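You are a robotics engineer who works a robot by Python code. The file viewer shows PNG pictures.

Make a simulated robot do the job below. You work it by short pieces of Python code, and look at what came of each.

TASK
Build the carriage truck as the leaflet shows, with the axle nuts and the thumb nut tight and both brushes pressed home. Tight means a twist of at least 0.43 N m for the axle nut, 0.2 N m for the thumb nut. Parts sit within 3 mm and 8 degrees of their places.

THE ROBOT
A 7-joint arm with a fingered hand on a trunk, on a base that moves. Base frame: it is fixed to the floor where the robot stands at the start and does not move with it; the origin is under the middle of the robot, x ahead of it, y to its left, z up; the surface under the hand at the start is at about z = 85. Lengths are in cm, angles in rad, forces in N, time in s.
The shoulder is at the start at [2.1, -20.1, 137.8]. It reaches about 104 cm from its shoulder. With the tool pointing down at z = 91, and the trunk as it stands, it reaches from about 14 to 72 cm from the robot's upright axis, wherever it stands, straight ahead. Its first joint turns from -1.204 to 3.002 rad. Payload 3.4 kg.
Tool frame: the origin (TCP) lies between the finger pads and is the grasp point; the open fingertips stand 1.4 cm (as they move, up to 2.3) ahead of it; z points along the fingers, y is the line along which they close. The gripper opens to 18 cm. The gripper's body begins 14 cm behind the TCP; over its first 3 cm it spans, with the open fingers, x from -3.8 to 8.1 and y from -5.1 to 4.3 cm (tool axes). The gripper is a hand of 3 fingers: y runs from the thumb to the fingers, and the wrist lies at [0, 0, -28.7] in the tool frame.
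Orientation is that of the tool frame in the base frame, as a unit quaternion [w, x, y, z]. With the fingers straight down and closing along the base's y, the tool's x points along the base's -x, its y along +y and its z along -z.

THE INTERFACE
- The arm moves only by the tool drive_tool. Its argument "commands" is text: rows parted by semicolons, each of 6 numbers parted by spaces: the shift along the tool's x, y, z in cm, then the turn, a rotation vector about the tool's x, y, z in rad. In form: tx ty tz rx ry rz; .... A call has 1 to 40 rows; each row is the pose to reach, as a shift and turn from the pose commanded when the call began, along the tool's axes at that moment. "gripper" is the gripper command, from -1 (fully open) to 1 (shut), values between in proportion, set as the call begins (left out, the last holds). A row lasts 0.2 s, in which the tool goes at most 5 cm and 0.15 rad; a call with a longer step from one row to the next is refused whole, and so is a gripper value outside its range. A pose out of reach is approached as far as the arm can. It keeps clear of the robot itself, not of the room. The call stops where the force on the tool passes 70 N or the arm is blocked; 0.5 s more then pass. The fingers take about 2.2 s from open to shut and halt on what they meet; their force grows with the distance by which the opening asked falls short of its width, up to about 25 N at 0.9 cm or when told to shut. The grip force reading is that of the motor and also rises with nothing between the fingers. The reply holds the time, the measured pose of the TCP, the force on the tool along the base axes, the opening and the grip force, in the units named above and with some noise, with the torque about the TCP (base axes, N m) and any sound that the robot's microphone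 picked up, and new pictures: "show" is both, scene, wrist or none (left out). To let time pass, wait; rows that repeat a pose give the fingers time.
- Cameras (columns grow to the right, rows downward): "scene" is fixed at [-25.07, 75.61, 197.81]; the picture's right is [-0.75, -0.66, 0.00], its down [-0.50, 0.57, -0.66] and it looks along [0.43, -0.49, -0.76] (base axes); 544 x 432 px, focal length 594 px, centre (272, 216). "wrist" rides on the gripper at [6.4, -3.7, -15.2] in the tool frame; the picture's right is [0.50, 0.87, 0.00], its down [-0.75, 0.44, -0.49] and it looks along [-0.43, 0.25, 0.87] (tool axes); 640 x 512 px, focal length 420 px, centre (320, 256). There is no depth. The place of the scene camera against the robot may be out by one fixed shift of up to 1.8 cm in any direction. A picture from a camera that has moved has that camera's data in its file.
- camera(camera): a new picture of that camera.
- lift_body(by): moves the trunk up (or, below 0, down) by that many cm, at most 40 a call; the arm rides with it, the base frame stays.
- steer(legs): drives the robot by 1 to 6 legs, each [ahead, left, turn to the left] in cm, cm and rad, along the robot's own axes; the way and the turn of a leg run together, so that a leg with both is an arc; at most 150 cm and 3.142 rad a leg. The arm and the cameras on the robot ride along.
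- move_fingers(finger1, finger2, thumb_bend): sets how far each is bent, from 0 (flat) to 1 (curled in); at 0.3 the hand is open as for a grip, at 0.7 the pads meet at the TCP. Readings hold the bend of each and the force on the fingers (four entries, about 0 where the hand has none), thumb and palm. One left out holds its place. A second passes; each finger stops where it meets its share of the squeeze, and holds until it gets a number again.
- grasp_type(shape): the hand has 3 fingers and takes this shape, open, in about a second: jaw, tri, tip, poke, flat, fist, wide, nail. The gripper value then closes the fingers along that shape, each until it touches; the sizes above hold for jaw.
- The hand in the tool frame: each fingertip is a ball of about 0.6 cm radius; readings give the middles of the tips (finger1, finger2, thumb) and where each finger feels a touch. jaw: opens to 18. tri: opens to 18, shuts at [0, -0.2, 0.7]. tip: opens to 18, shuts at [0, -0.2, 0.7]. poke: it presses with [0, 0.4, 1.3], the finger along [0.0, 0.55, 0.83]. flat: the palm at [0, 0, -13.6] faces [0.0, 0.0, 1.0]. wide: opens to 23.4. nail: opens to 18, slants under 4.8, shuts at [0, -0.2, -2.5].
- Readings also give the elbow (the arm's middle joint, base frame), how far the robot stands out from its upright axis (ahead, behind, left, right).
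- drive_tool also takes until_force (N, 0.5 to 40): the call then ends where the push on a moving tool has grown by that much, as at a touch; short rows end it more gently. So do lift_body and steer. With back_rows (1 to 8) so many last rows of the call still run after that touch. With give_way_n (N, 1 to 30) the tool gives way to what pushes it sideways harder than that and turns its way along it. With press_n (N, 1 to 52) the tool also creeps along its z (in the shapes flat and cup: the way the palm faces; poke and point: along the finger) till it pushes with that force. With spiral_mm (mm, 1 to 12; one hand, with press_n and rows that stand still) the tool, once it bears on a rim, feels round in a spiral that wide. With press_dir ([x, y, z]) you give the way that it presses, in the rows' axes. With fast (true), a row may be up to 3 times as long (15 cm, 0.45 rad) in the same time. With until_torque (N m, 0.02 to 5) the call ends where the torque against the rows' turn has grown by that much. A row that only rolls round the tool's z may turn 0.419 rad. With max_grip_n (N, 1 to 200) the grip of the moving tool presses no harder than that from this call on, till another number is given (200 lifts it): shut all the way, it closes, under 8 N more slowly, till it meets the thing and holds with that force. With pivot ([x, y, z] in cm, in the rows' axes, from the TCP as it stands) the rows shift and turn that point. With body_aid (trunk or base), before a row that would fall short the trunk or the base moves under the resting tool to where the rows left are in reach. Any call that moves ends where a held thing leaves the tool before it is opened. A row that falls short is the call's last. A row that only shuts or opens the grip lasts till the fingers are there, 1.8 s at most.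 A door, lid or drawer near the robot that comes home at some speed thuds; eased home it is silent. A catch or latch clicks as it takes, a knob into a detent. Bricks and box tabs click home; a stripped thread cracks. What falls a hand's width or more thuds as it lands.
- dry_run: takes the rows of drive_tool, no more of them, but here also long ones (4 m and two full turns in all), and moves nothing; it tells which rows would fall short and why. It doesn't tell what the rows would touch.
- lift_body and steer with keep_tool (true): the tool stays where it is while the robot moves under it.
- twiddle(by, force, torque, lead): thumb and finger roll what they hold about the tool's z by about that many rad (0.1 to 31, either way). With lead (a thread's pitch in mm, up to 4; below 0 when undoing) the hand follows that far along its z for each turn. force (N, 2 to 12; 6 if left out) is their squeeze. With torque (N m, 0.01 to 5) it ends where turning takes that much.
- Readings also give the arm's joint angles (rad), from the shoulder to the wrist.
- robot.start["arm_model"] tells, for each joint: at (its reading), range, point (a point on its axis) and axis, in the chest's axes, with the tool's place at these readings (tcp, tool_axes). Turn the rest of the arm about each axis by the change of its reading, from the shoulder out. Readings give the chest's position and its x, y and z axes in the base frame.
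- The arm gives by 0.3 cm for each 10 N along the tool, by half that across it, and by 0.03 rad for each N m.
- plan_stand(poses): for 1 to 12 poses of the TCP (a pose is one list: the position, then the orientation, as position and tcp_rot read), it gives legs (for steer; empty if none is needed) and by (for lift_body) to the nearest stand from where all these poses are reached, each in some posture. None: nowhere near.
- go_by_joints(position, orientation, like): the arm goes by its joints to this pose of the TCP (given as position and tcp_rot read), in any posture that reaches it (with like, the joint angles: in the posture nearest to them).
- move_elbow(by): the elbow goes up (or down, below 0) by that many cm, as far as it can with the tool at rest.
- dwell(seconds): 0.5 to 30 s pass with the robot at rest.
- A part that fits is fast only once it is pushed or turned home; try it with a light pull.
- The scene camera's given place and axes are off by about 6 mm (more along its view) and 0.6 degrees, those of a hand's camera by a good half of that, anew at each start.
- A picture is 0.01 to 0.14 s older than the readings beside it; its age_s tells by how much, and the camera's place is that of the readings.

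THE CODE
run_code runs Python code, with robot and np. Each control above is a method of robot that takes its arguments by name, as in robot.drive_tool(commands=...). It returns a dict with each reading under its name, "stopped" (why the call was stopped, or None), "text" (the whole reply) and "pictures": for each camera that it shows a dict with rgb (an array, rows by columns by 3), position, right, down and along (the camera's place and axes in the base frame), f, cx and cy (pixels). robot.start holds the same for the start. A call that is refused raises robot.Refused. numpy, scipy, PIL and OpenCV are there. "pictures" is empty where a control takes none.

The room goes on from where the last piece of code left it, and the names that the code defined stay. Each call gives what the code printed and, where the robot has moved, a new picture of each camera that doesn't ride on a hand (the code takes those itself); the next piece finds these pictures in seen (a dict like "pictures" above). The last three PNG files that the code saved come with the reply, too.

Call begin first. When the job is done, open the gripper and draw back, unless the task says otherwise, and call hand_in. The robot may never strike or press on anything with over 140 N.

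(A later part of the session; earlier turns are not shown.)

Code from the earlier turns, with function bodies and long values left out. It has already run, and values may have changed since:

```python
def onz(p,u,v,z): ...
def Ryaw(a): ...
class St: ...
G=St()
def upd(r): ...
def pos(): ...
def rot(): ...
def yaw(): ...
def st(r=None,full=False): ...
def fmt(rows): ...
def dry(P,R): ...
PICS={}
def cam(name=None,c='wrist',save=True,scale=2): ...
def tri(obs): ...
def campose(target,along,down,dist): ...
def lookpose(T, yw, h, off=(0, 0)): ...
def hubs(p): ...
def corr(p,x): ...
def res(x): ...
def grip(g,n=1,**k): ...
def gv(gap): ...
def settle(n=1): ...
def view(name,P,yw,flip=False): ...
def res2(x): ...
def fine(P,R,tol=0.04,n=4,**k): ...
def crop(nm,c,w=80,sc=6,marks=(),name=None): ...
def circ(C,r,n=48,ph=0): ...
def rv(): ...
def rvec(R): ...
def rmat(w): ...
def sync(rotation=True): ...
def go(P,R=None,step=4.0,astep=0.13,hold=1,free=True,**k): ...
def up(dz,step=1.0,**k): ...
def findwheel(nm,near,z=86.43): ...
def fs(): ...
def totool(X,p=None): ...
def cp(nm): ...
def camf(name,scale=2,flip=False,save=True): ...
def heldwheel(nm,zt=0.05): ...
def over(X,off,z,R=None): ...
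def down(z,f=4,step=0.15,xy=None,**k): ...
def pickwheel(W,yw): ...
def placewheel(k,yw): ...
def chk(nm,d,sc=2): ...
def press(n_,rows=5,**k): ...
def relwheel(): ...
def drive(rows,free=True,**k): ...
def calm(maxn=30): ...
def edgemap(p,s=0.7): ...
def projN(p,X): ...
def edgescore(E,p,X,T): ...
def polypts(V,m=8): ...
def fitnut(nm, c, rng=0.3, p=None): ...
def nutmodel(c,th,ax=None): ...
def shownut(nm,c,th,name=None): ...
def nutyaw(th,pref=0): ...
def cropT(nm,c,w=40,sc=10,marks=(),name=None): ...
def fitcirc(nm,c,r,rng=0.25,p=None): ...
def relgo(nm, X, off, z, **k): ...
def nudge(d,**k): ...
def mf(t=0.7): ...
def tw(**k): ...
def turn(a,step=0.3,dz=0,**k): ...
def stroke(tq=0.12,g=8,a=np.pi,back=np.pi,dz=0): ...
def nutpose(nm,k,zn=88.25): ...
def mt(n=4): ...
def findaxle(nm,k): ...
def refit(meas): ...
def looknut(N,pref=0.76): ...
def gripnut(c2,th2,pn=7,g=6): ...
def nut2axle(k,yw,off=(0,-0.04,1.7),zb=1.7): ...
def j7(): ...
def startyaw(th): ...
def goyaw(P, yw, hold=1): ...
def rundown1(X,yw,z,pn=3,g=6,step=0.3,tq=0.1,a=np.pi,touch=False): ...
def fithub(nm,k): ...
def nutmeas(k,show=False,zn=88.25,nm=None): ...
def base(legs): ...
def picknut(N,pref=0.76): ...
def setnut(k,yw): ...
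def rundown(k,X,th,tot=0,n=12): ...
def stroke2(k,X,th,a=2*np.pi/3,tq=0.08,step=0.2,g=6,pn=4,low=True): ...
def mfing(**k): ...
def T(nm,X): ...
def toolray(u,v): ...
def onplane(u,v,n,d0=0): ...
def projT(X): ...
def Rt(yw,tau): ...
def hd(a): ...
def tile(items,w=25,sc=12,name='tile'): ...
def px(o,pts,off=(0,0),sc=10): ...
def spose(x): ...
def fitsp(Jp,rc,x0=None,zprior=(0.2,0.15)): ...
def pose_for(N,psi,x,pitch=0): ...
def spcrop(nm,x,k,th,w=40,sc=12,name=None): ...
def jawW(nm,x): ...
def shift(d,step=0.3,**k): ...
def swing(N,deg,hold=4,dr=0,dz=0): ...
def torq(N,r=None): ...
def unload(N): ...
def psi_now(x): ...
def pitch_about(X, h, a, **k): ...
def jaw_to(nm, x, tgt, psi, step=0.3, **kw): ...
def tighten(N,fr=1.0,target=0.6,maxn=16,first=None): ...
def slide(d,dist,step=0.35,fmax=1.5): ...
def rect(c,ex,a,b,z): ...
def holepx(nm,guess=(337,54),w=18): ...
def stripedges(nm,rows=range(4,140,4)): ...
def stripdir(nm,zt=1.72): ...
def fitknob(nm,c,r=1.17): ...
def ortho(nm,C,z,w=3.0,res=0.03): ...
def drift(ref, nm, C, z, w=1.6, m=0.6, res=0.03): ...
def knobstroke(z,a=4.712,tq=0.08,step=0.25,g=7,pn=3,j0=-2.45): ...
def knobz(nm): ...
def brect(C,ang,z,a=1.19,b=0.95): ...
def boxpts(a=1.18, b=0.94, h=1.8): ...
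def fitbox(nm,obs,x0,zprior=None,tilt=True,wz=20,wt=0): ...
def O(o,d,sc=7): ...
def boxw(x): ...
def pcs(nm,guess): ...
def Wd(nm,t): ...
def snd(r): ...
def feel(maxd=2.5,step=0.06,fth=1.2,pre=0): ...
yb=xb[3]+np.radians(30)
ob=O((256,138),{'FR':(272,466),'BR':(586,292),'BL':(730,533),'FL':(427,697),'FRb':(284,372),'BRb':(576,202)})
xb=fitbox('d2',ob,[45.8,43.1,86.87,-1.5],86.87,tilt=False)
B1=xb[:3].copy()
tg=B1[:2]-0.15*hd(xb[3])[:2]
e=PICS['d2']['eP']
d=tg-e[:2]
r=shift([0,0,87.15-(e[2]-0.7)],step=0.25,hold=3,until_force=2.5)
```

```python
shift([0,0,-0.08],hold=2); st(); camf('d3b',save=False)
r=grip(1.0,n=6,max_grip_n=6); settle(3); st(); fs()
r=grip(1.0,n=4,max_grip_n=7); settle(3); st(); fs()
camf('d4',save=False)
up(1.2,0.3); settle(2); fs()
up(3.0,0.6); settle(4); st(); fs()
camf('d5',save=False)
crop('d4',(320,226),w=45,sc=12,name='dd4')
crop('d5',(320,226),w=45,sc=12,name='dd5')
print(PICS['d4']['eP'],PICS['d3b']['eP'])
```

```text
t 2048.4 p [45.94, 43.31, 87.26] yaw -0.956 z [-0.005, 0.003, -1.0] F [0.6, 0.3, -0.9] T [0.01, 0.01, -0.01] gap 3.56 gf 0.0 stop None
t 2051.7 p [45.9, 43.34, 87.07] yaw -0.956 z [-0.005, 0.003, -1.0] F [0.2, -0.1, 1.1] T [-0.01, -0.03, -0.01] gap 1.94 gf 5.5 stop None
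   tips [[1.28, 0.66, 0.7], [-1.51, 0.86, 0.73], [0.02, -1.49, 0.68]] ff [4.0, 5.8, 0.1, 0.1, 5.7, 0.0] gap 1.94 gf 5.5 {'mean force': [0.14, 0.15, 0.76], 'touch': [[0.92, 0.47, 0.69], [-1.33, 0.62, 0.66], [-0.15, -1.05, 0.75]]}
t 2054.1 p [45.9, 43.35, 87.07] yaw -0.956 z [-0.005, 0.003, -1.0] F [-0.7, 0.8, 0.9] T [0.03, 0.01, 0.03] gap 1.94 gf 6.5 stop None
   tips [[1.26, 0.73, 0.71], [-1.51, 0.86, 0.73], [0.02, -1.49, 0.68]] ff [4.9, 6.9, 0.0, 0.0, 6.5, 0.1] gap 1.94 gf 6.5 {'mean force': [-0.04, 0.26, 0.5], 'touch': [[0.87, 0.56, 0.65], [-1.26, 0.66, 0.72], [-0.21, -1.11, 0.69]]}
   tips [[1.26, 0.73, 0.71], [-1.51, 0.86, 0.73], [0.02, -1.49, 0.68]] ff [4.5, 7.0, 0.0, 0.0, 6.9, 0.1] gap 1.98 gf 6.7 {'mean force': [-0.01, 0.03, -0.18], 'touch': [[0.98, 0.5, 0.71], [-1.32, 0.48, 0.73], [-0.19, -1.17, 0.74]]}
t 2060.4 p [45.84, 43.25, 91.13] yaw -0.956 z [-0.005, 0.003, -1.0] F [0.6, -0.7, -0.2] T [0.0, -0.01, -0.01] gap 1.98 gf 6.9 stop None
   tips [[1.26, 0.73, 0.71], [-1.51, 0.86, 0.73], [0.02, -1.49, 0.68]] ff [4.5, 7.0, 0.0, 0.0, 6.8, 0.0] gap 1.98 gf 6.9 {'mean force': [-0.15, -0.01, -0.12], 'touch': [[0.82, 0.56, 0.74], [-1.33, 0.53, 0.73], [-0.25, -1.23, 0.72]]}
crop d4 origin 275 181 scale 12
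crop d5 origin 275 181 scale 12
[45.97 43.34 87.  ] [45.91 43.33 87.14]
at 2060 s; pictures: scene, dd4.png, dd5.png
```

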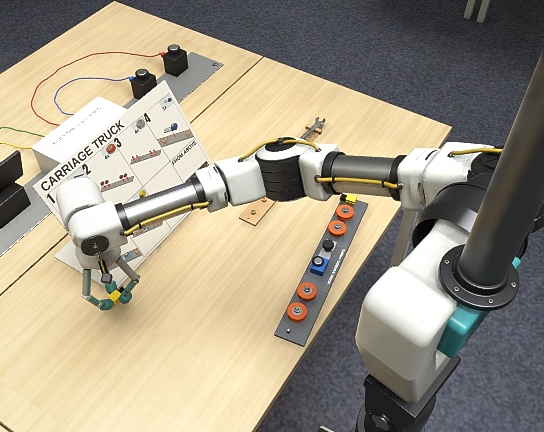

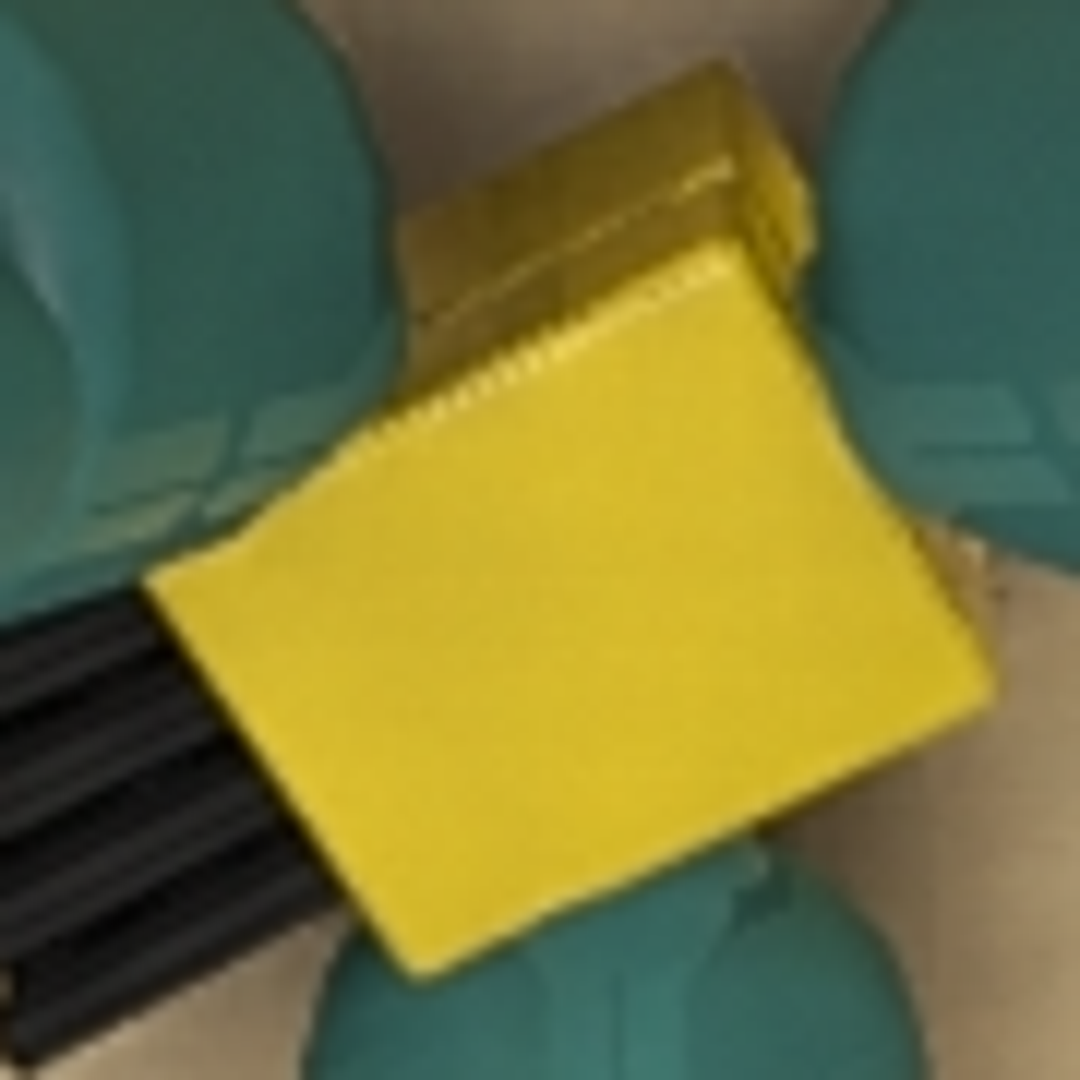

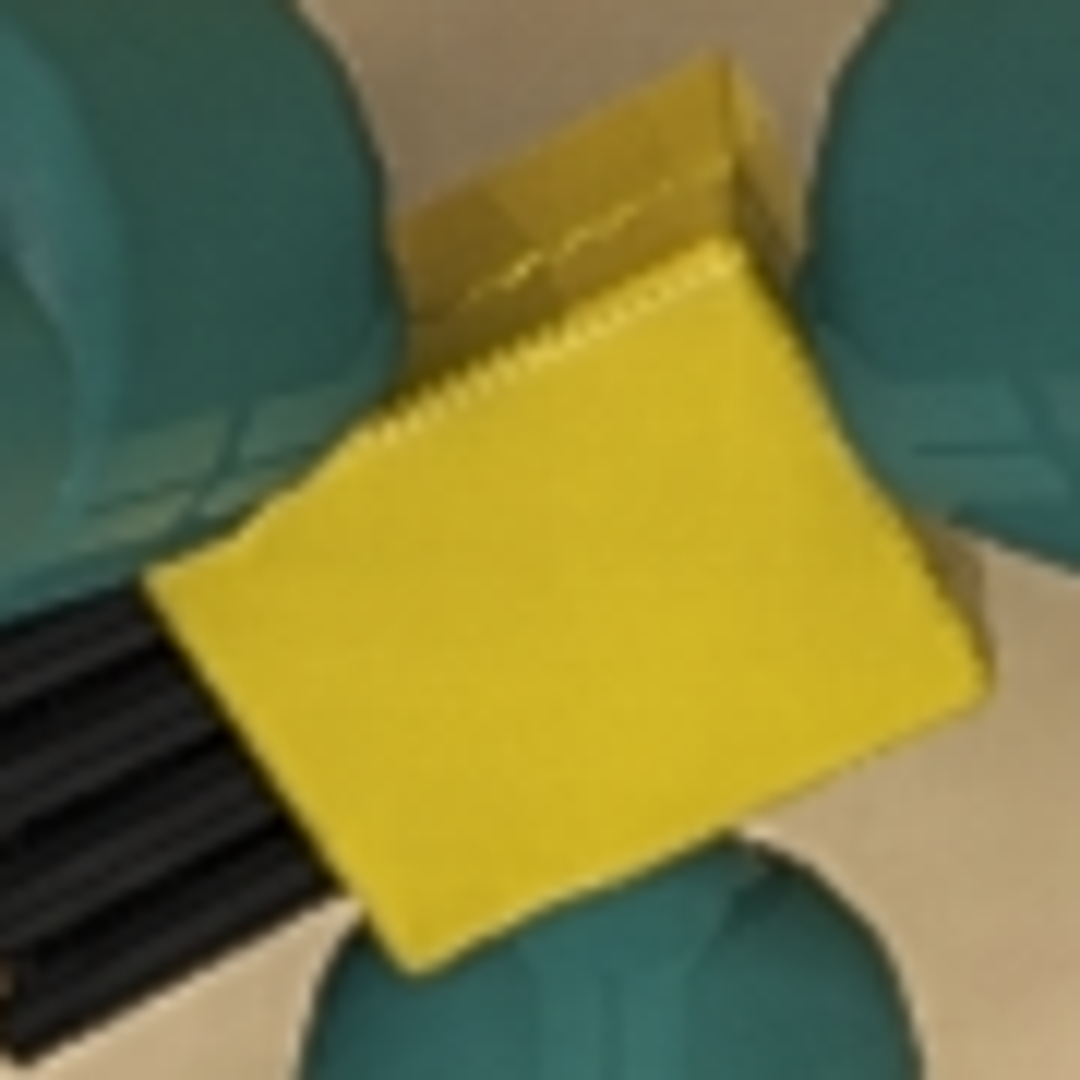

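```python
ob=O((275,181),{'FR':(138,577),'BR':(735,234),'BL':(997,690),'FL':(412,983),'BRb':(726,52)},12)
x5=fitbox('d5',ob,[45.8,43.1,91,-1.5],PICS['d5']['eP'][2]-0.2); print(T('d5',x5[:3]))
x5=fitbox('d5',ob,[45.8,43.1,91,-1.5],PICS['d5']['eP'][2]-0.2,tilt=False); print(T('d5',x5[:3]), np.degrees(yaw()-x5[3]))
dyb=yaw()-x5[3]; yp=np.radians(17.7)+dyb
sync(); go([43,42,95.5],None,step=1.0); go([26,25,96],0.3,step=2.0,astep=0.1); settle(2); st(); fs()
r=upd(robot.steer(legs=[[-4.6,-16.9,0]],keep_tool=True)); print(r['stopped']); calm(); sync(); st(); fs()
SL=np.array([14.25,22.87,86.77])
P1=SL[:2]+2.0*hd(yp+np.radians(30))[:2]
print(dry([P1[0],P1[1],89],Ryaw(yp))['text'])
go([P1[0],P1[1],95],yp,step=1.5,astep=0.1); settle(4); st(); print(j7())
sync(); go([P1[0],P1[1],91.5],yp,step=0.8); settle(6); st()
camf('d6')
crop('d6',SL,w=60,sc=8,marks=[SL],name='dd6')
```

```text
d5 C [45.98 43.04 90.93] hdg -84.5 tilt deg [ 0.3 -0.3] rms 0.39
[-0.23  0.02  0.2 ]
d5 C [45.99 43.04 90.93] hdg -84.6 tilt deg [0. 0.] rms 0.4
[-0.23  0.03  0.2 ] 29.877939775872694
t 2066.3 p [25.9, 25.15, 96.19] yaw 0.297 z [-0.001, -0.006, -1.0] F [0.6, 0.0, -0.6] T [0.0, 0.03, 0.02] gap 1.99 gf 6.3 stop None
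   tips [[1.26, 0.73, 0.71], [-1.51, 0.86, 0.73], [0.02, -1.49, 0.68]] ff [4.1, 6.9, 0.0, 0.0, 6.8, 0.0] gap 1.99 gf 6.3 {'mean force': [-0.26, -0.05, 0.09], 'touch': [[0.88, 0.53, 0.72], [-1.31, 0.5, 0.72], [-0.19, -1.18, 0.69]]}
None
calm after 3 [-19.45, 11.94, -0.009] [-19.01, 11.37, 136.84]
t 2073.4 p [25.93, 25.14, 96.15] yaw 0.297 z [0.002, -0.002, -1.0] F [0.6, -1.3, 0.0] T [0.0, 0.0, -0.04] gap 1.99 gf 6.9 stop None
   tips [[1.26, 0.73, 0.71], [-1.51, 0.86, 0.73], [0.02, -1.49, 0.68]] ff [4.0, 6.8, 0.1, 0.0, 6.7, 0.1] gap 1.99 gf 6.9 {'mean force': [-0.22, -0.19, 0.05], 'touch': [[0.81, 0.56, 0.69], [-1.3, 0.53, 0.71], [-0.2, -1.19, 0.63]]}
every row is in reach
fingertips at the last pose, as now bent (base frame): [[13.4, 24.4, 88.3], [15.1, 26.5, 88.3], [15.8, 23.8, 88.3]]
every row is in reach
fingertips at the last pose, as now bent (base frame): [[13.4, 24.4, 88.3], [15.1, 26.5, 88.3], [15.8, 23.8, 88.3]]
t 2077.7 p [14.75, 24.61, 95.05] yaw 0.828 z [-0.004, 0.0, -1.0] F [-0.3, -0.3, 0.2] T [-0.01, -0.02, 0.01] gap 1.99 gf 7.0 stop None
-0.463
t 2082.2 p [14.71, 24.83, 91.65] yaw 0.830 z [0.008, 0.001, -1.0] F [0.9, 0.3, 0.5] T [0.01, 0.0, 0.02] gap 2.03 gf 6.0 stop None
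crop d6 origin 265 87 scale 8
at 2082 s; pictures: scene, d6.png, dd6.png
```

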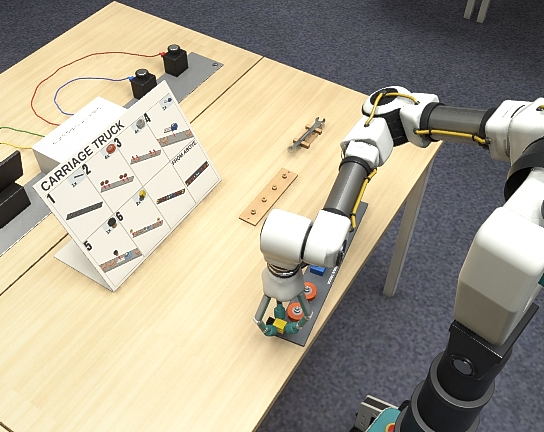

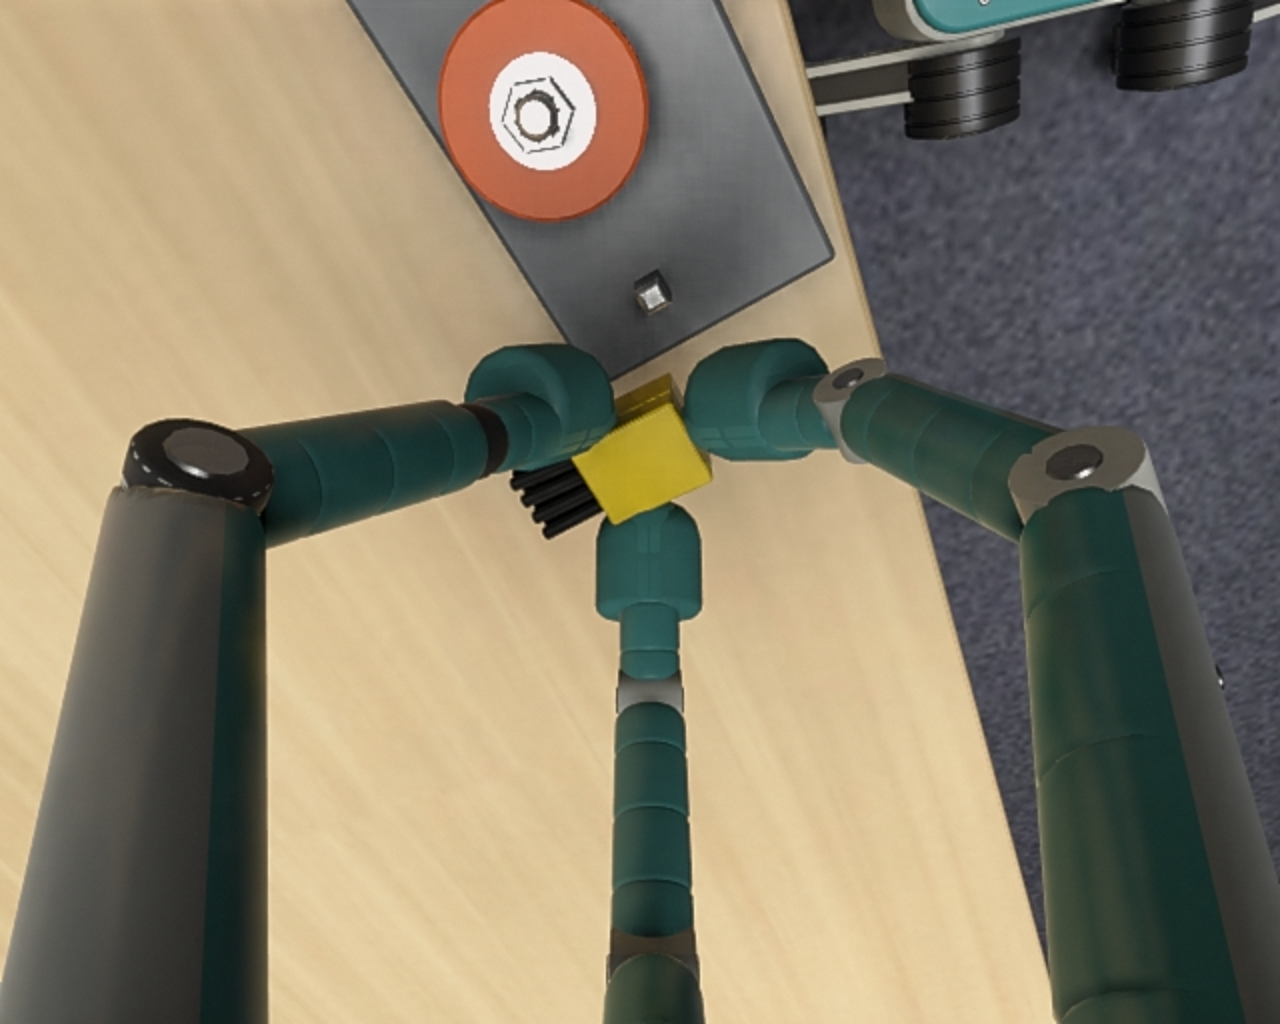

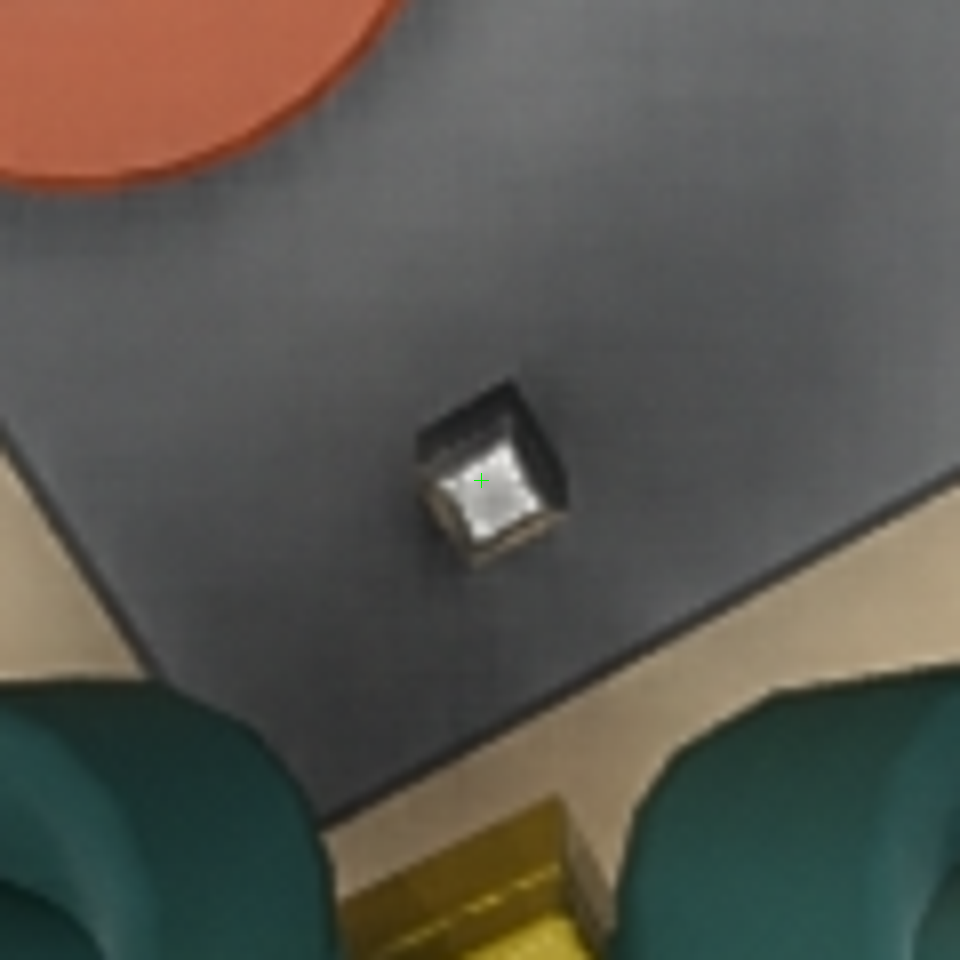

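```python
S6=onz(cp('d6'),265+491/8,87+493/8,86.77); print(S6)
e=PICS['d6']['eP']
P1=S6[:2]+1.6*hd(yp+np.radians(30))[:2]
sync(); go([P1[0],P1[1],89.6],yp,step=0.4,until_force=3); settle(8); st(); fs()
camf('d7',save=False)
crop('d7',(322,205),w=65,sc=8,marks=[S6],name='dd7')
```

```text
[14.21 22.96 86.77]
t 2087.9 p [14.54, 24.66, 89.63] yaw 0.830 z [0.002, -0.005, -1.0] F [0.1, 0.0, 0.6] T [-0.04, 0.01, 0.0] gap 2.04 gf 6.6 stop None
   tips [[1.26, 0.65, 0.69], [-1.56, 0.74, 0.71], [0.07, -1.45, 0.7]] ff [3.6, 7.3, 0.0, 0.0, 7.3, 0.0] gap 2.04 gf 6.6 {'mean force': [0.01, -0.01, -0.01], 'touch': [[0.77, 0.4, 0.68], [-1.28, 0.46, 0.73], [-0.22, -1.24, 0.66]]}
crop d7 origin 257 140 scale 8
at 2088 s; pictures: scene, dd7.png
```

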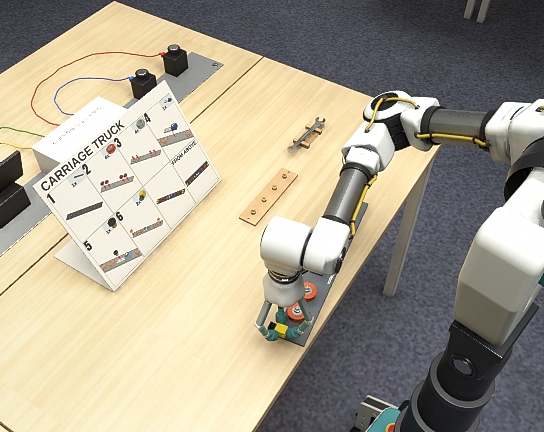

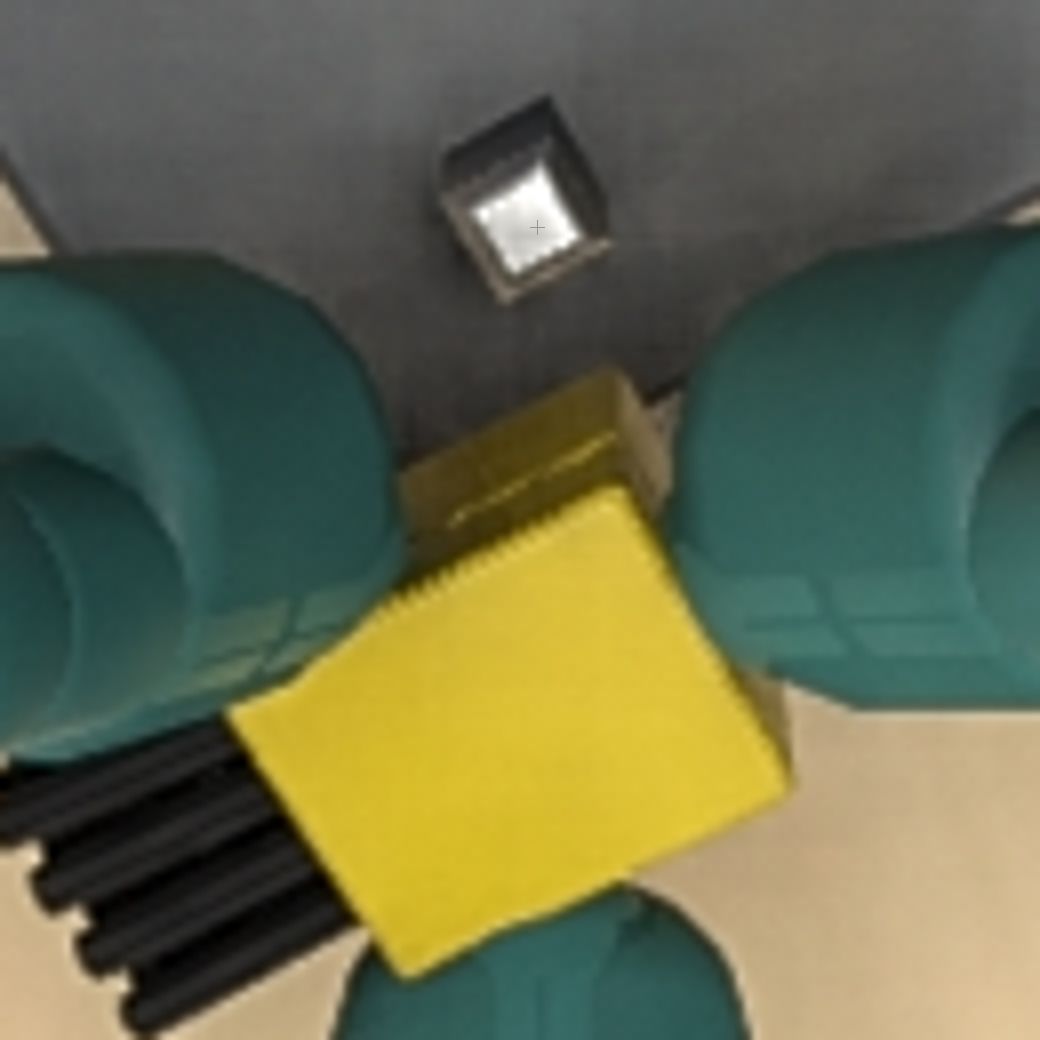

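```python
p7=cp('d7'); e=PICS['d7']['eP']
ob=O((257,140),{'FR':(224,712),'BR':(620,482),'BL':(797,788),'FL':(405,986),'BRb':(615,362)},8)
x7=fitbox('d7',ob,[14.6,24.6,89.4,0.3],e[2]-0.2)
W=boxw(x7); bot=np.mean([W[k] for k in W if k.endswith('b')],0); bt=T('d7',bot); print('bot',bot,bt)
pt=px((257,140),[(470,210),(542,161),(587,236),(515,278)],(0,0),8)
Q=np.array([onz(p7,u,v,86.77) for u,v in pt]); S7=Q.mean(0); print(S7)
pb=px((257,140),[(441,155),(549,93)],(0,0),8); Qb=np.array([onz(p7,u,v,85.7) for u,v in pb]); print(Qb.mean(0)+0.35*hd(np.radians(107.7)), np.degrees(np.arctan2(*(Qb[0]-Qb[1])[1::-1])))
d=S7-bot; print('shift',d)
shift([d[0],d[1],-0.45],step=0.3,hold=3); settle(4); st()
camf('d8')
cL=np.array([10.0,23.3,85.7]); A1=np.array([15.64,18.39,87.57])
for C,z in ((cL,85.7),(A1,87.8)):
    dd,sc_=drift('d7','d8',C,z,w=1.2,m=0.5); print(dd,sc_,'err',(S7+dd-Wd('d8',bt)).round(3))
```

```text
d7 C [14.76 24.78 89.4 ] hdg 17.8 tilt deg [ 0.7 -0. ] rms 0.45
bot [14.76 24.8  87.6 ] [-0.28 -0.01  1.99]
[14.25 22.91 86.77]
[14.28 22.97 85.7 ] 17.531142083880162
shift [-0.51 -1.89 -0.83]
t 2092.0 p [14.01, 22.79, 89.06] yaw 0.830 z [0.002, -0.005, -1.0] F [-0.1, 0.6, 0.0] T [0.0, -0.01, 0.01] gap 2.04 gf 7.1 stop None
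[ 0.06 -0.33  0.  ] 0.33273116 err [ 0.14 -0.41 -0.27]
[-0.06  0.15  0.  ] 0.7572185 err [ 0.02  0.07 -0.27]
at 2092 s; pictures: scene, d8.png
```

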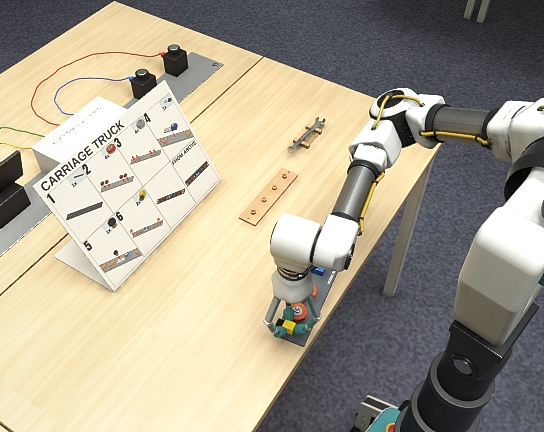

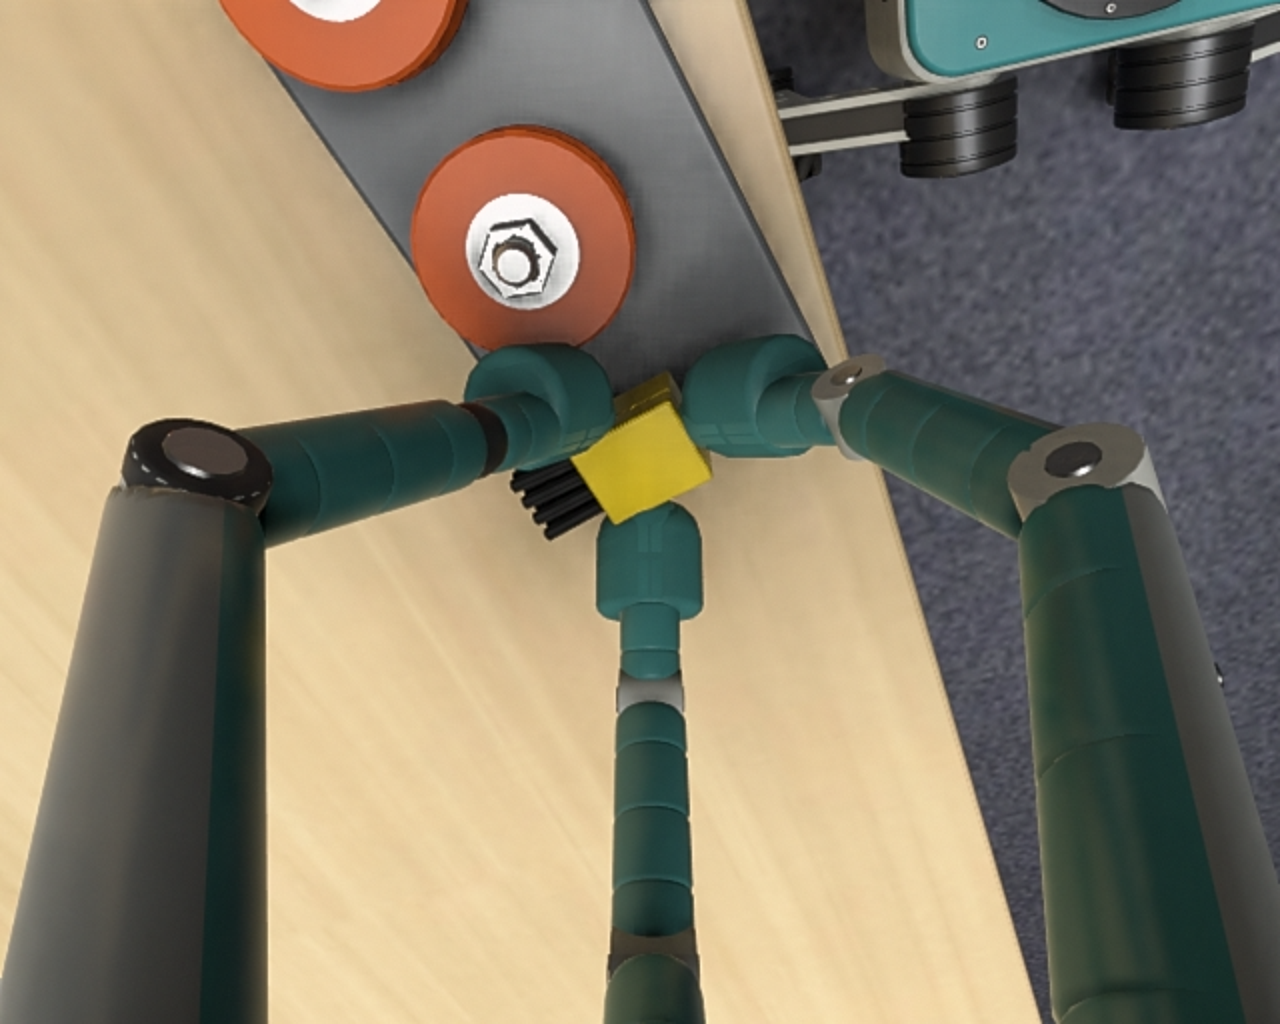

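```python
r=shift([0.03,0.06,-0.1],step=0.1,hold=3); print(pos(),r['mean force'])
for i in range(13):
    r=shift([0,0,-0.1],step=0.1,hold=3); f=np.array(r['mean force']); print(pos().round(2),f,r['finger forces'],r.get('touch'),snd(r))
    if np.linalg.norm(f)>1.4: break
camf('d9',save=False)
crop('d9',(322,215),w=65,sc=8,name='dd9')
```

```text
[14.08 22.76 88.82] [0.12, -0.04, -0.15]
[14.03 22.83 88.8 ] [ 0.23 -0.04 -0.11] [3.7, 7.3, 0.1, 0.1, 7.4, 0.0] [[0.81, 0.44, 0.63], [-1.26, 0.54, 0.67], [-0.16, -1.22, 0.69]] []
[14.03 22.83 88.71] [ 0.36 -0.14  0.03] [3.7, 7.3, 0.0, 0.0, 7.4, 0.1] [[0.82, 0.43, 0.67], [-1.36, 0.47, 0.66], [-0.19, -1.24, 0.71]] []
[14.07 22.77 88.61] [-0.31 -0.74  0.57] [3.6, 6.9, 0.0, 0.1, 7.7, 0.1] [[0.92, 0.36, 0.68], [-1.24, 0.46, 0.74], [-0.19, -1.22, 0.76]] []
[14.   22.87 88.58] [ 0.53 -1.19  0.62] [3.6, 7.2, 0.0, 0.0, 8.3, 0.0] [[0.86, 0.35, 0.66], [-1.27, 0.49, 0.72], [-0.18, -1.16, 0.68]] []
crop d9 origin 257 150 scale 8
at 2097 s; pictures: scene, dd9.png
```

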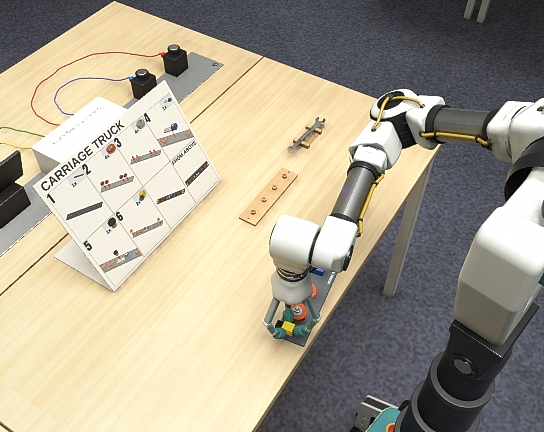

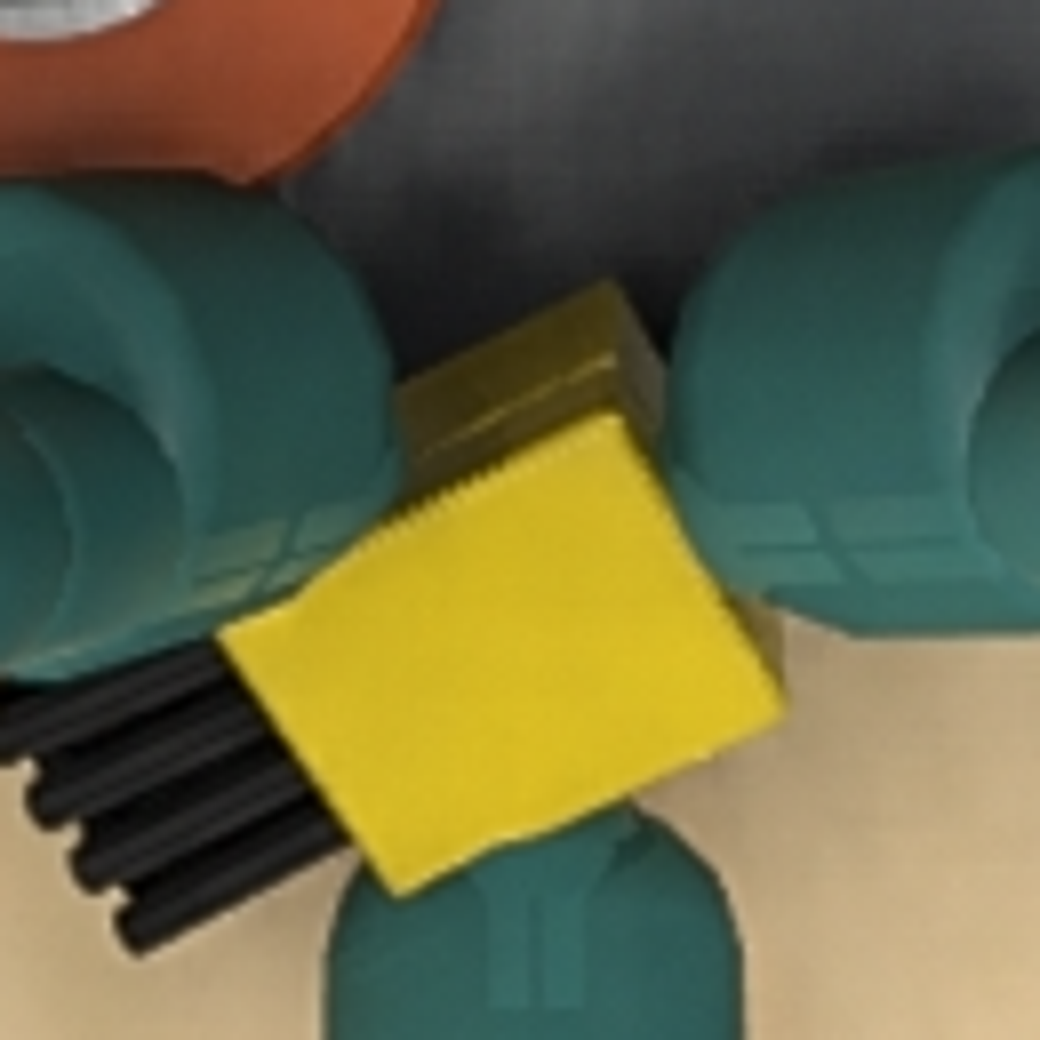

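```python
for i in range(14):
    lat=np.clip(0.06*f[:2],-0.08,0.08)*(np.abs(f[:2])>0.35)
    dz=-0.08 if np.linalg.norm(f[:2])<1.2 else 0
    r=shift([lat[0],lat[1],dz],step=0.1,hold=3); f=np.array(r['mean force']); print(pos().round(2),f,r['finger forces'],r.get('touch'),snd(r))
    if f[2]>1.6 or np.linalg.norm(f[:2])>2.5 or G.cP[2]<87.7: break
camf('d10',save=False)
crop('d10',(322,215),w=65,sc=8,name='dd10')
```

```text
[14.04 22.81 88.42] [ 0.37 -1.17  0.41] [3.6, 7.4, 0.1, 0.0, 7.9, 0.0] [[0.82, 0.35, 0.62], [-1.29, 0.5, 0.69], [-0.21, -1.21, 0.76]] []
[13.92 22.79 88.48] [ 0.29  0.18 -0.25] [3.6, 7.7, 0.1, 0.0, 7.6, 0.0] [[0.85, 0.4, 0.6], [-1.36, 0.51, 0.65], [-0.22, -1.19, 0.74]] []
[14.04 22.66 88.37] [-0.19 -0.18 -0.28] [3.6, 7.5, 0.0, 0.0, 7.5, 0.0] [[0.81, 0.32, 0.57], [-1.33, 0.54, 0.67], [-0.17, -1.2, 0.69]] []
[13.99 22.74 88.21] [-0.51 -0.06  0.07] [3.7, 7.6, 0.0, 0.0, 7.4, 0.0] [[0.8, 0.46, 0.54], [-1.33, 0.54, 0.66], [-0.22, -1.15, 0.66]] []
[13.9  22.83 88.25] [0.13 0.1  0.01] [3.5, 7.5, 0.1, 0.0, 7.6, 0.0] [[0.79, 0.41, 0.58], [-1.32, 0.52, 0.77], [-0.3, -1.19, 0.73]] []
[13.9  22.84 88.26] [ 0.06  0.11 -0.15] [3.6, 7.6, 0.0, 0.1, 7.6, 0.0] [[0.79, 0.43, 0.64], [-1.24, 0.49, 0.72], [-0.21, -1.17, 0.73]] []
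[14.08 22.75 88.08] [-0.04 -0.29  0.06] [3.1, 7.4, 0.0, 0.0, 7.4, 0.0] [[0.77, 0.46, 0.57], [-1.25, 0.48, 0.66], [-0.22, -1.15, 0.72]] []
[14.09 22.75 88.09] [-0.27 -0.09  0.26] [3.0, 7.2, 0.1, 0.0, 7.6, 0.0] [[0.89, 0.43, 0.71], [-1.29, 0.46, 0.74], [-0.18, -1.18, 0.65]] []
[13.94 22.74 87.81] [-0.13  0.64  0.46] [3.7, 7.6, 0.1, 0.1, 7.1, 0.1] [[0.88, 0.37, 0.55], [-1.24, 0.55, 0.7], [-0.27, -1.21, 0.73]] []
[13.89 22.74 87.77] [ 0.73 -0.45  0.44] [3.7, 7.3, 0.1, 0.1, 7.5, 0.0] [[0.76, 0.39, 0.6], [-1.27, 0.5, 0.62], [-0.19, -1.11, 0.72]] []
[13.9  22.74 87.75] [ 0.06 -0.09  1.64] [3.9, 7.5, 0.1, 0.1, 7.5, 0.1] [[0.72, 0.46, 0.62], [-1.28, 0.46, 0.71], [-0.28, -1.17, 0.66]] []
crop d10 origin 257 150 scale 8
at 2107 s; pictures: scene, dd10.png
```

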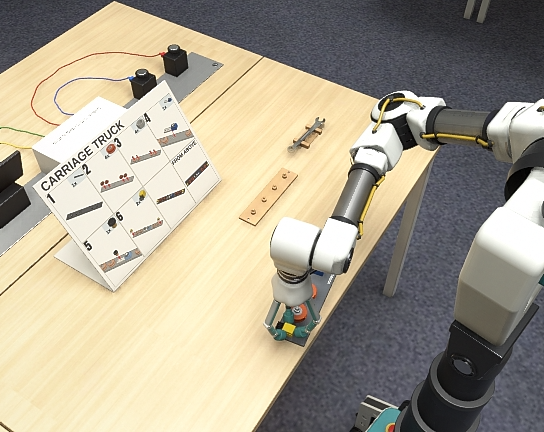

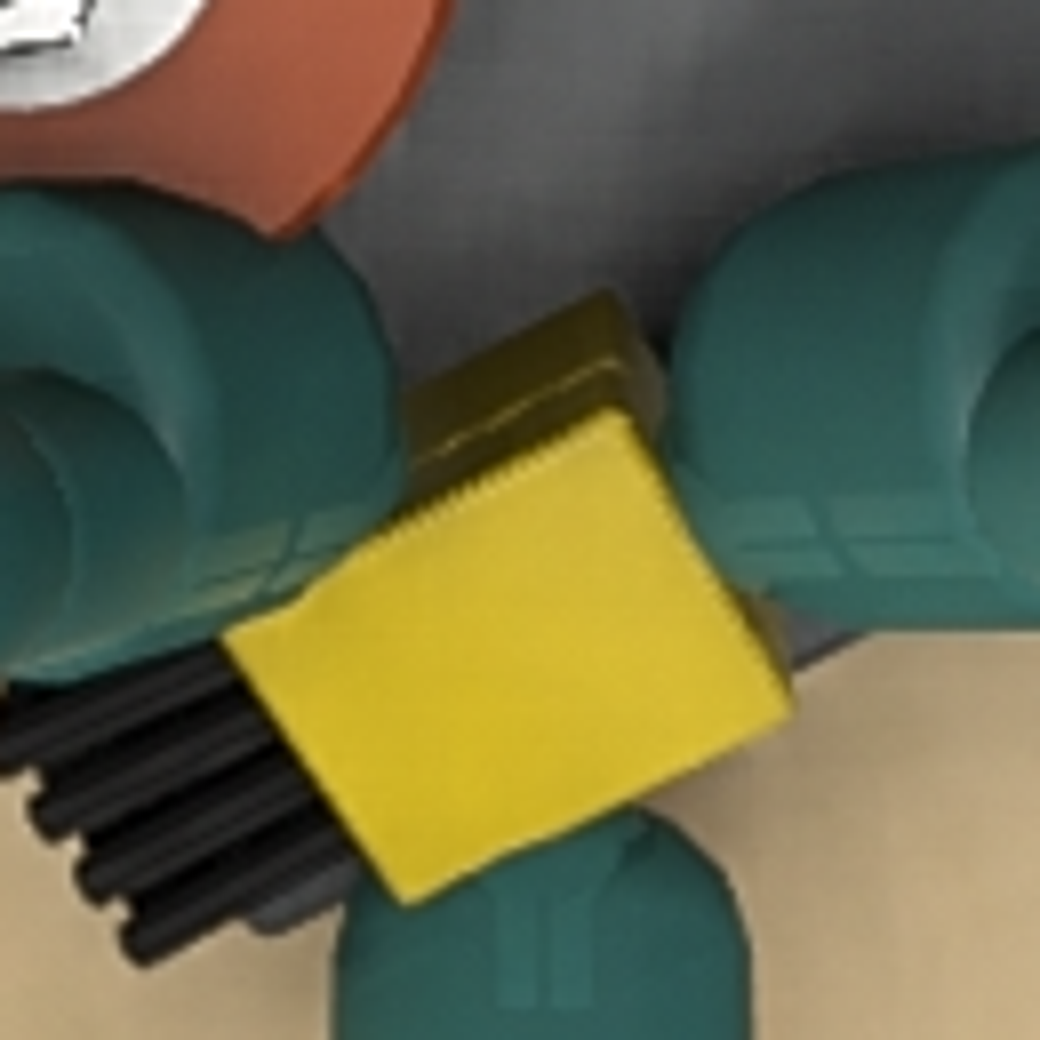

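```python
r=shift([0,0,0.08],step=0.1,hold=2)
r=grip(gv(2.75),n=4); settle(2); st(); fs()
up(0.8,0.2); settle(1); st(); fs()
up(2.2,0.5); settle(3); st()
camf('d11',save=False)
crop('d11',(14.22,22.85,87.55),w=55,sc=9,marks=list(brect((14.22,22.85),np.radians(17.7),87.55,1.18,0.94)),name='dd11')
print(PICS['d11']['eP'])
r=grip(1.0,n=6,max_grip_n=20); settle(2); st(); fs()
```

```text
SOUND: ['heard: snap']
t 2110.1 p [14.05, 22.77, 87.61] yaw 0.828 z [-0.007, 0.001, -1.0] F [-0.1, 1.2, -1.0] T [-0.01, 0.02, 0.02] gap 2.79 gf 0.1 stop None
   tips [[1.57, 0.73, 0.56], [-1.7, 0.98, 0.65], [-0.01, -1.86, 0.76]] ff [0.0, 0.1, 0.0, 0.1, 0.9, 0.0] gap 2.79 gf 0.1 {'mean force': [-0.33, 1.49, -0.29], 'touch': [None, None, [0.43, -2.97, 0.33]]}
t 2112.2 p [13.98, 22.8, 88.59] yaw 0.828 z [-0.007, 0.001, -1.0] F [0.2, 0.4, -0.5] T [0.0, -0.01, 0.03] gap 2.79 gf 0.1 stop None
   tips [[1.76, 0.91, 0.7], [-1.63, 0.96, 0.72], [0.0, -2.0, 0.68]] ff [0.0, 0.2, 0.0, 0.0, 0.1, 0.0] gap 2.79 gf 0.1 {'mean force': [0.07, -0.04, -0.06]}
t 2115.3 p [14.04, 22.8, 90.93] yaw 0.828 z [-0.007, 0.001, -1.0] F [-0.3, -0.4, -1.0] T [-0.05, -0.03, 0.01] gap 2.64 gf 0.0 stop None
crop d11 origin 265 146 scale 9
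[14.  22.8 90.9]
t 2118.7 p [14.04, 22.8, 90.93] yaw 0.828 z [-0.007, 0.001, -1.0] F [0.2, -0.4, -0.1] T [-0.01, 0.0, -0.03] gap 0.0 gf 20.1 stop None
   tips [[0.36, 0.33, 0.69], [-0.43, 0.35, 0.73], [-0.01, -0.24, 0.6]] ff [0.0, 0.0, 0.0, 0.0, 0.0, 0.0] gap 0.0 gf 20.1 {'mean force': [-0.01, 0.14, -0.01]}
at 2119 s; pictures: scene, dd11.png
```

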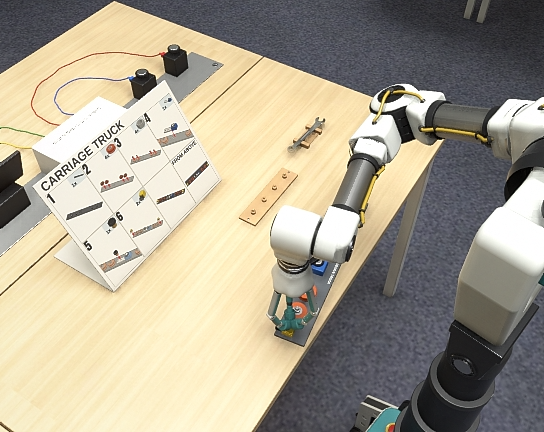

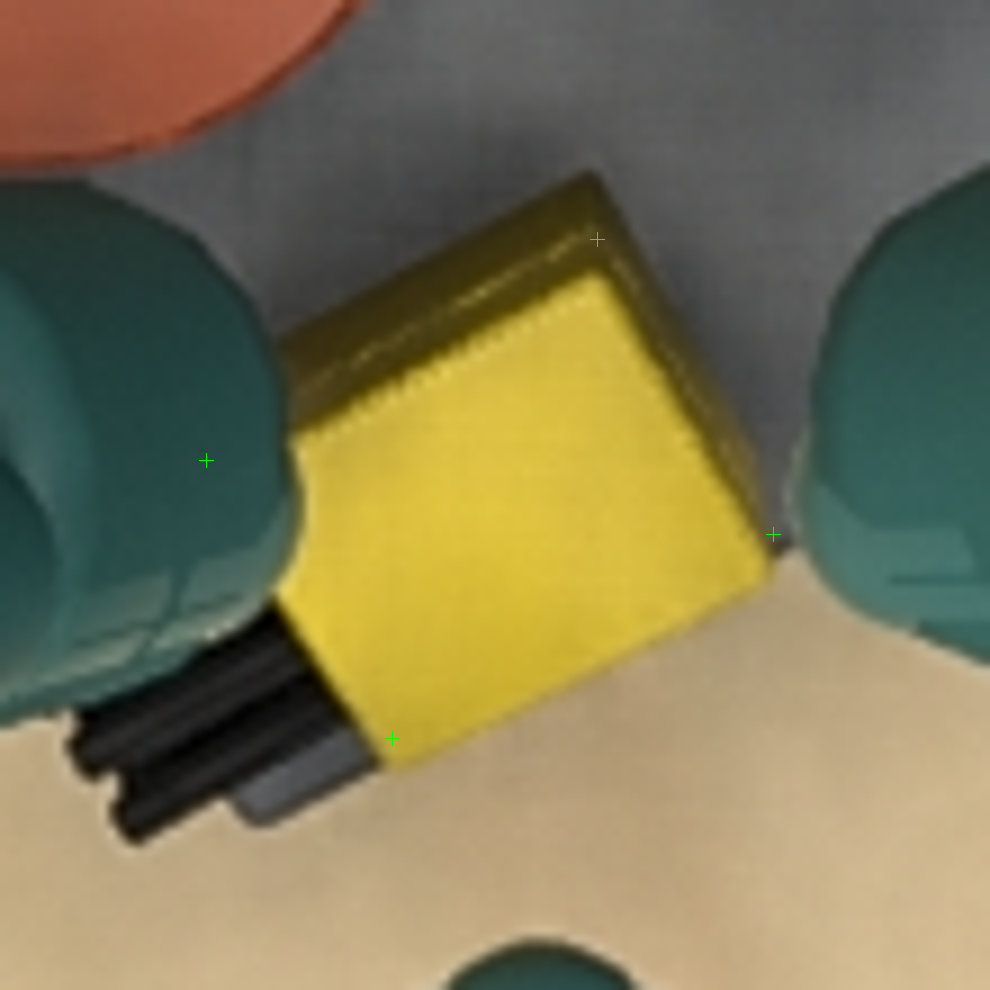

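```python
ob=O((265,146),{'BR':(600,271),'BL':(777,570),'FL':(396,778),'BRb':(592,168)},9)
x11=fitbox('d11',ob,[14.2,22.9,87.55,0.3],87.55,tilt=False)
d=x11[:2]-PICS['d11']['eP'][:2]; print(d)
# closed tips sit about 0.15 toward tool +y
shift([d[0]-0.05,d[1]-0.05,-1.3],step=0.4,hold=3); st()
zb=feel(maxd=1.5)
for i in range(12):
    r=shift([0,0,-0.1],step=0.1,hold=3); f=np.array(r['mean force']); print(pos().round(2),f,snd(r),r['stopped'])
    if f[2]>22 or np.linalg.norm(f[:2])>4 or r['stopped']: break
r=shift([0,0,1.0],step=0.2,hold=2); r=shift([0,0,0.7],step=0.2,hold=3); print(pos(),r['mean force'])
zb2=feel(maxd=1.5); print(zb,zb2)
shift([0,0,1.2],step=0.3,hold=2); st()
```

```text
d11 C [14.24 23.05 87.56] hdg 17.9 tilt deg [0. 0.] rms 0.3
[0.24 0.25]
t 2120.2 p [14.27, 22.9, 89.61] yaw 0.828 z [-0.007, 0.001, -1.0] F [-0.6, -0.2, -0.1] T [0.03, 0.01, 0.0] gap 0.0 gf 19.8 stop None
touch at cmd z 89.081 F [0.06 0.59 1.87] meas [14.11 23.09 89.08] est 89.052 n 9
[14.1  23.1  89.07] [ 0.13 -0.34  4.23] [] None
[14.1  23.1  89.06] [-0.18 -0.41  6.4 ] [] None
[14.1  23.1  89.06] [-0.6  -0.02  6.67] [] None
[14.1  23.11 89.04] [-1.01 -0.58 10.99] [] None
[14.1  23.11 89.04] [-1.39 -0.7  11.2 ] [] None
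[14.09 23.12 89.03] [-1.8  -1.1  13.34] [] None
[14.23 23.01 89.02] [-1.72 -1.84 15.84] [] None
[14.23 23.   89.01] [-2.73 -1.07 18.16] [] None
[14.23 23.02 89.  ] [-2.24 -2.28 20.98] [] None
[14.23 23.02 88.99] [-2.   -2.79 23.12] [] None
[14.15 22.97 89.65] [-0.05, -0.07, -0.06]
touch at cmd z 89.001 F [-0.35  0.17  3.51] meas [14.38 23.01 88.97] est 89.089 n 13
89.15605 89.14165000000003
t 2149.9 p [14.24, 22.88, 90.01] yaw 0.830 z [-0.005, 0.002, -1.0] F [-1.1, 0.9, 0.6] T [0.01, 0.01, -0.01] gap 0.0 gf 19.8 stop None
at 2150 s; pictures: scene
```

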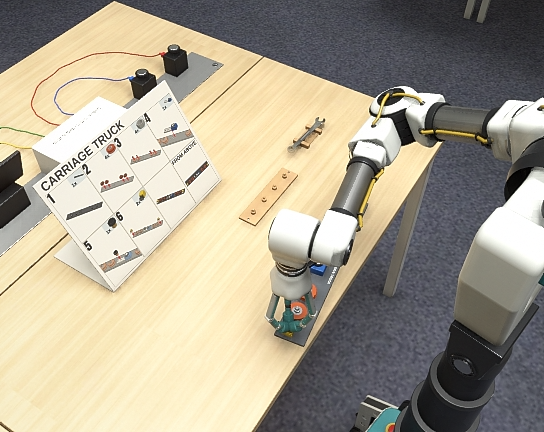

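```python
shift(-3.45*hd(np.radians(17.7))-0.1*hd(np.radians(107.7)),step=0.5,hold=2); st()
zp=feel(pre=2.3,maxd=1.4); print('step',zb2-zp)
shift([0,0,0.5],step=0.25,hold=1); up(3,1.0)
grip(gv(2.9),n=5,max_grip_n=6); sync()
go([14.10,22.97,90.0],0.828,step=0.8); settle(4); st()
camf('d12',save=False)
crop('d12',(14.24,23.02,87.55),w=55,sc=9,marks=list(brect((14.24,23.02),np.radians(17.7),87.55,1.18,0.94)),name='dd12')
print(PICS['d12']['eP'])
```

```text
t 2151.8 p [11.11, 21.8, 89.96] yaw 0.830 z [-0.005, 0.002, -1.0] F [0.5, -0.2, -0.7] T [0.01, 0.01, 0.01] gap 0.0 gf 20.4 stop None
touch at cmd z 87.301 F [0.98 0.37 1.78] meas [11.03 21.81 87.24] est 87.239 n 10
step 1.769200000000012
t 2168.6 p [14.22, 22.91, 89.92] yaw 0.830 z [-0.0, -0.004, -1.0] F [0.0, 0.6, -0.2] T [-0.01, 0.03, -0.01] gap 2.85 gf 0.0 stop None
crop d12 origin 270 155 scale 9
[14.23 22.9  89.97]
at 2169 s; pictures: scene, dd12.png
```

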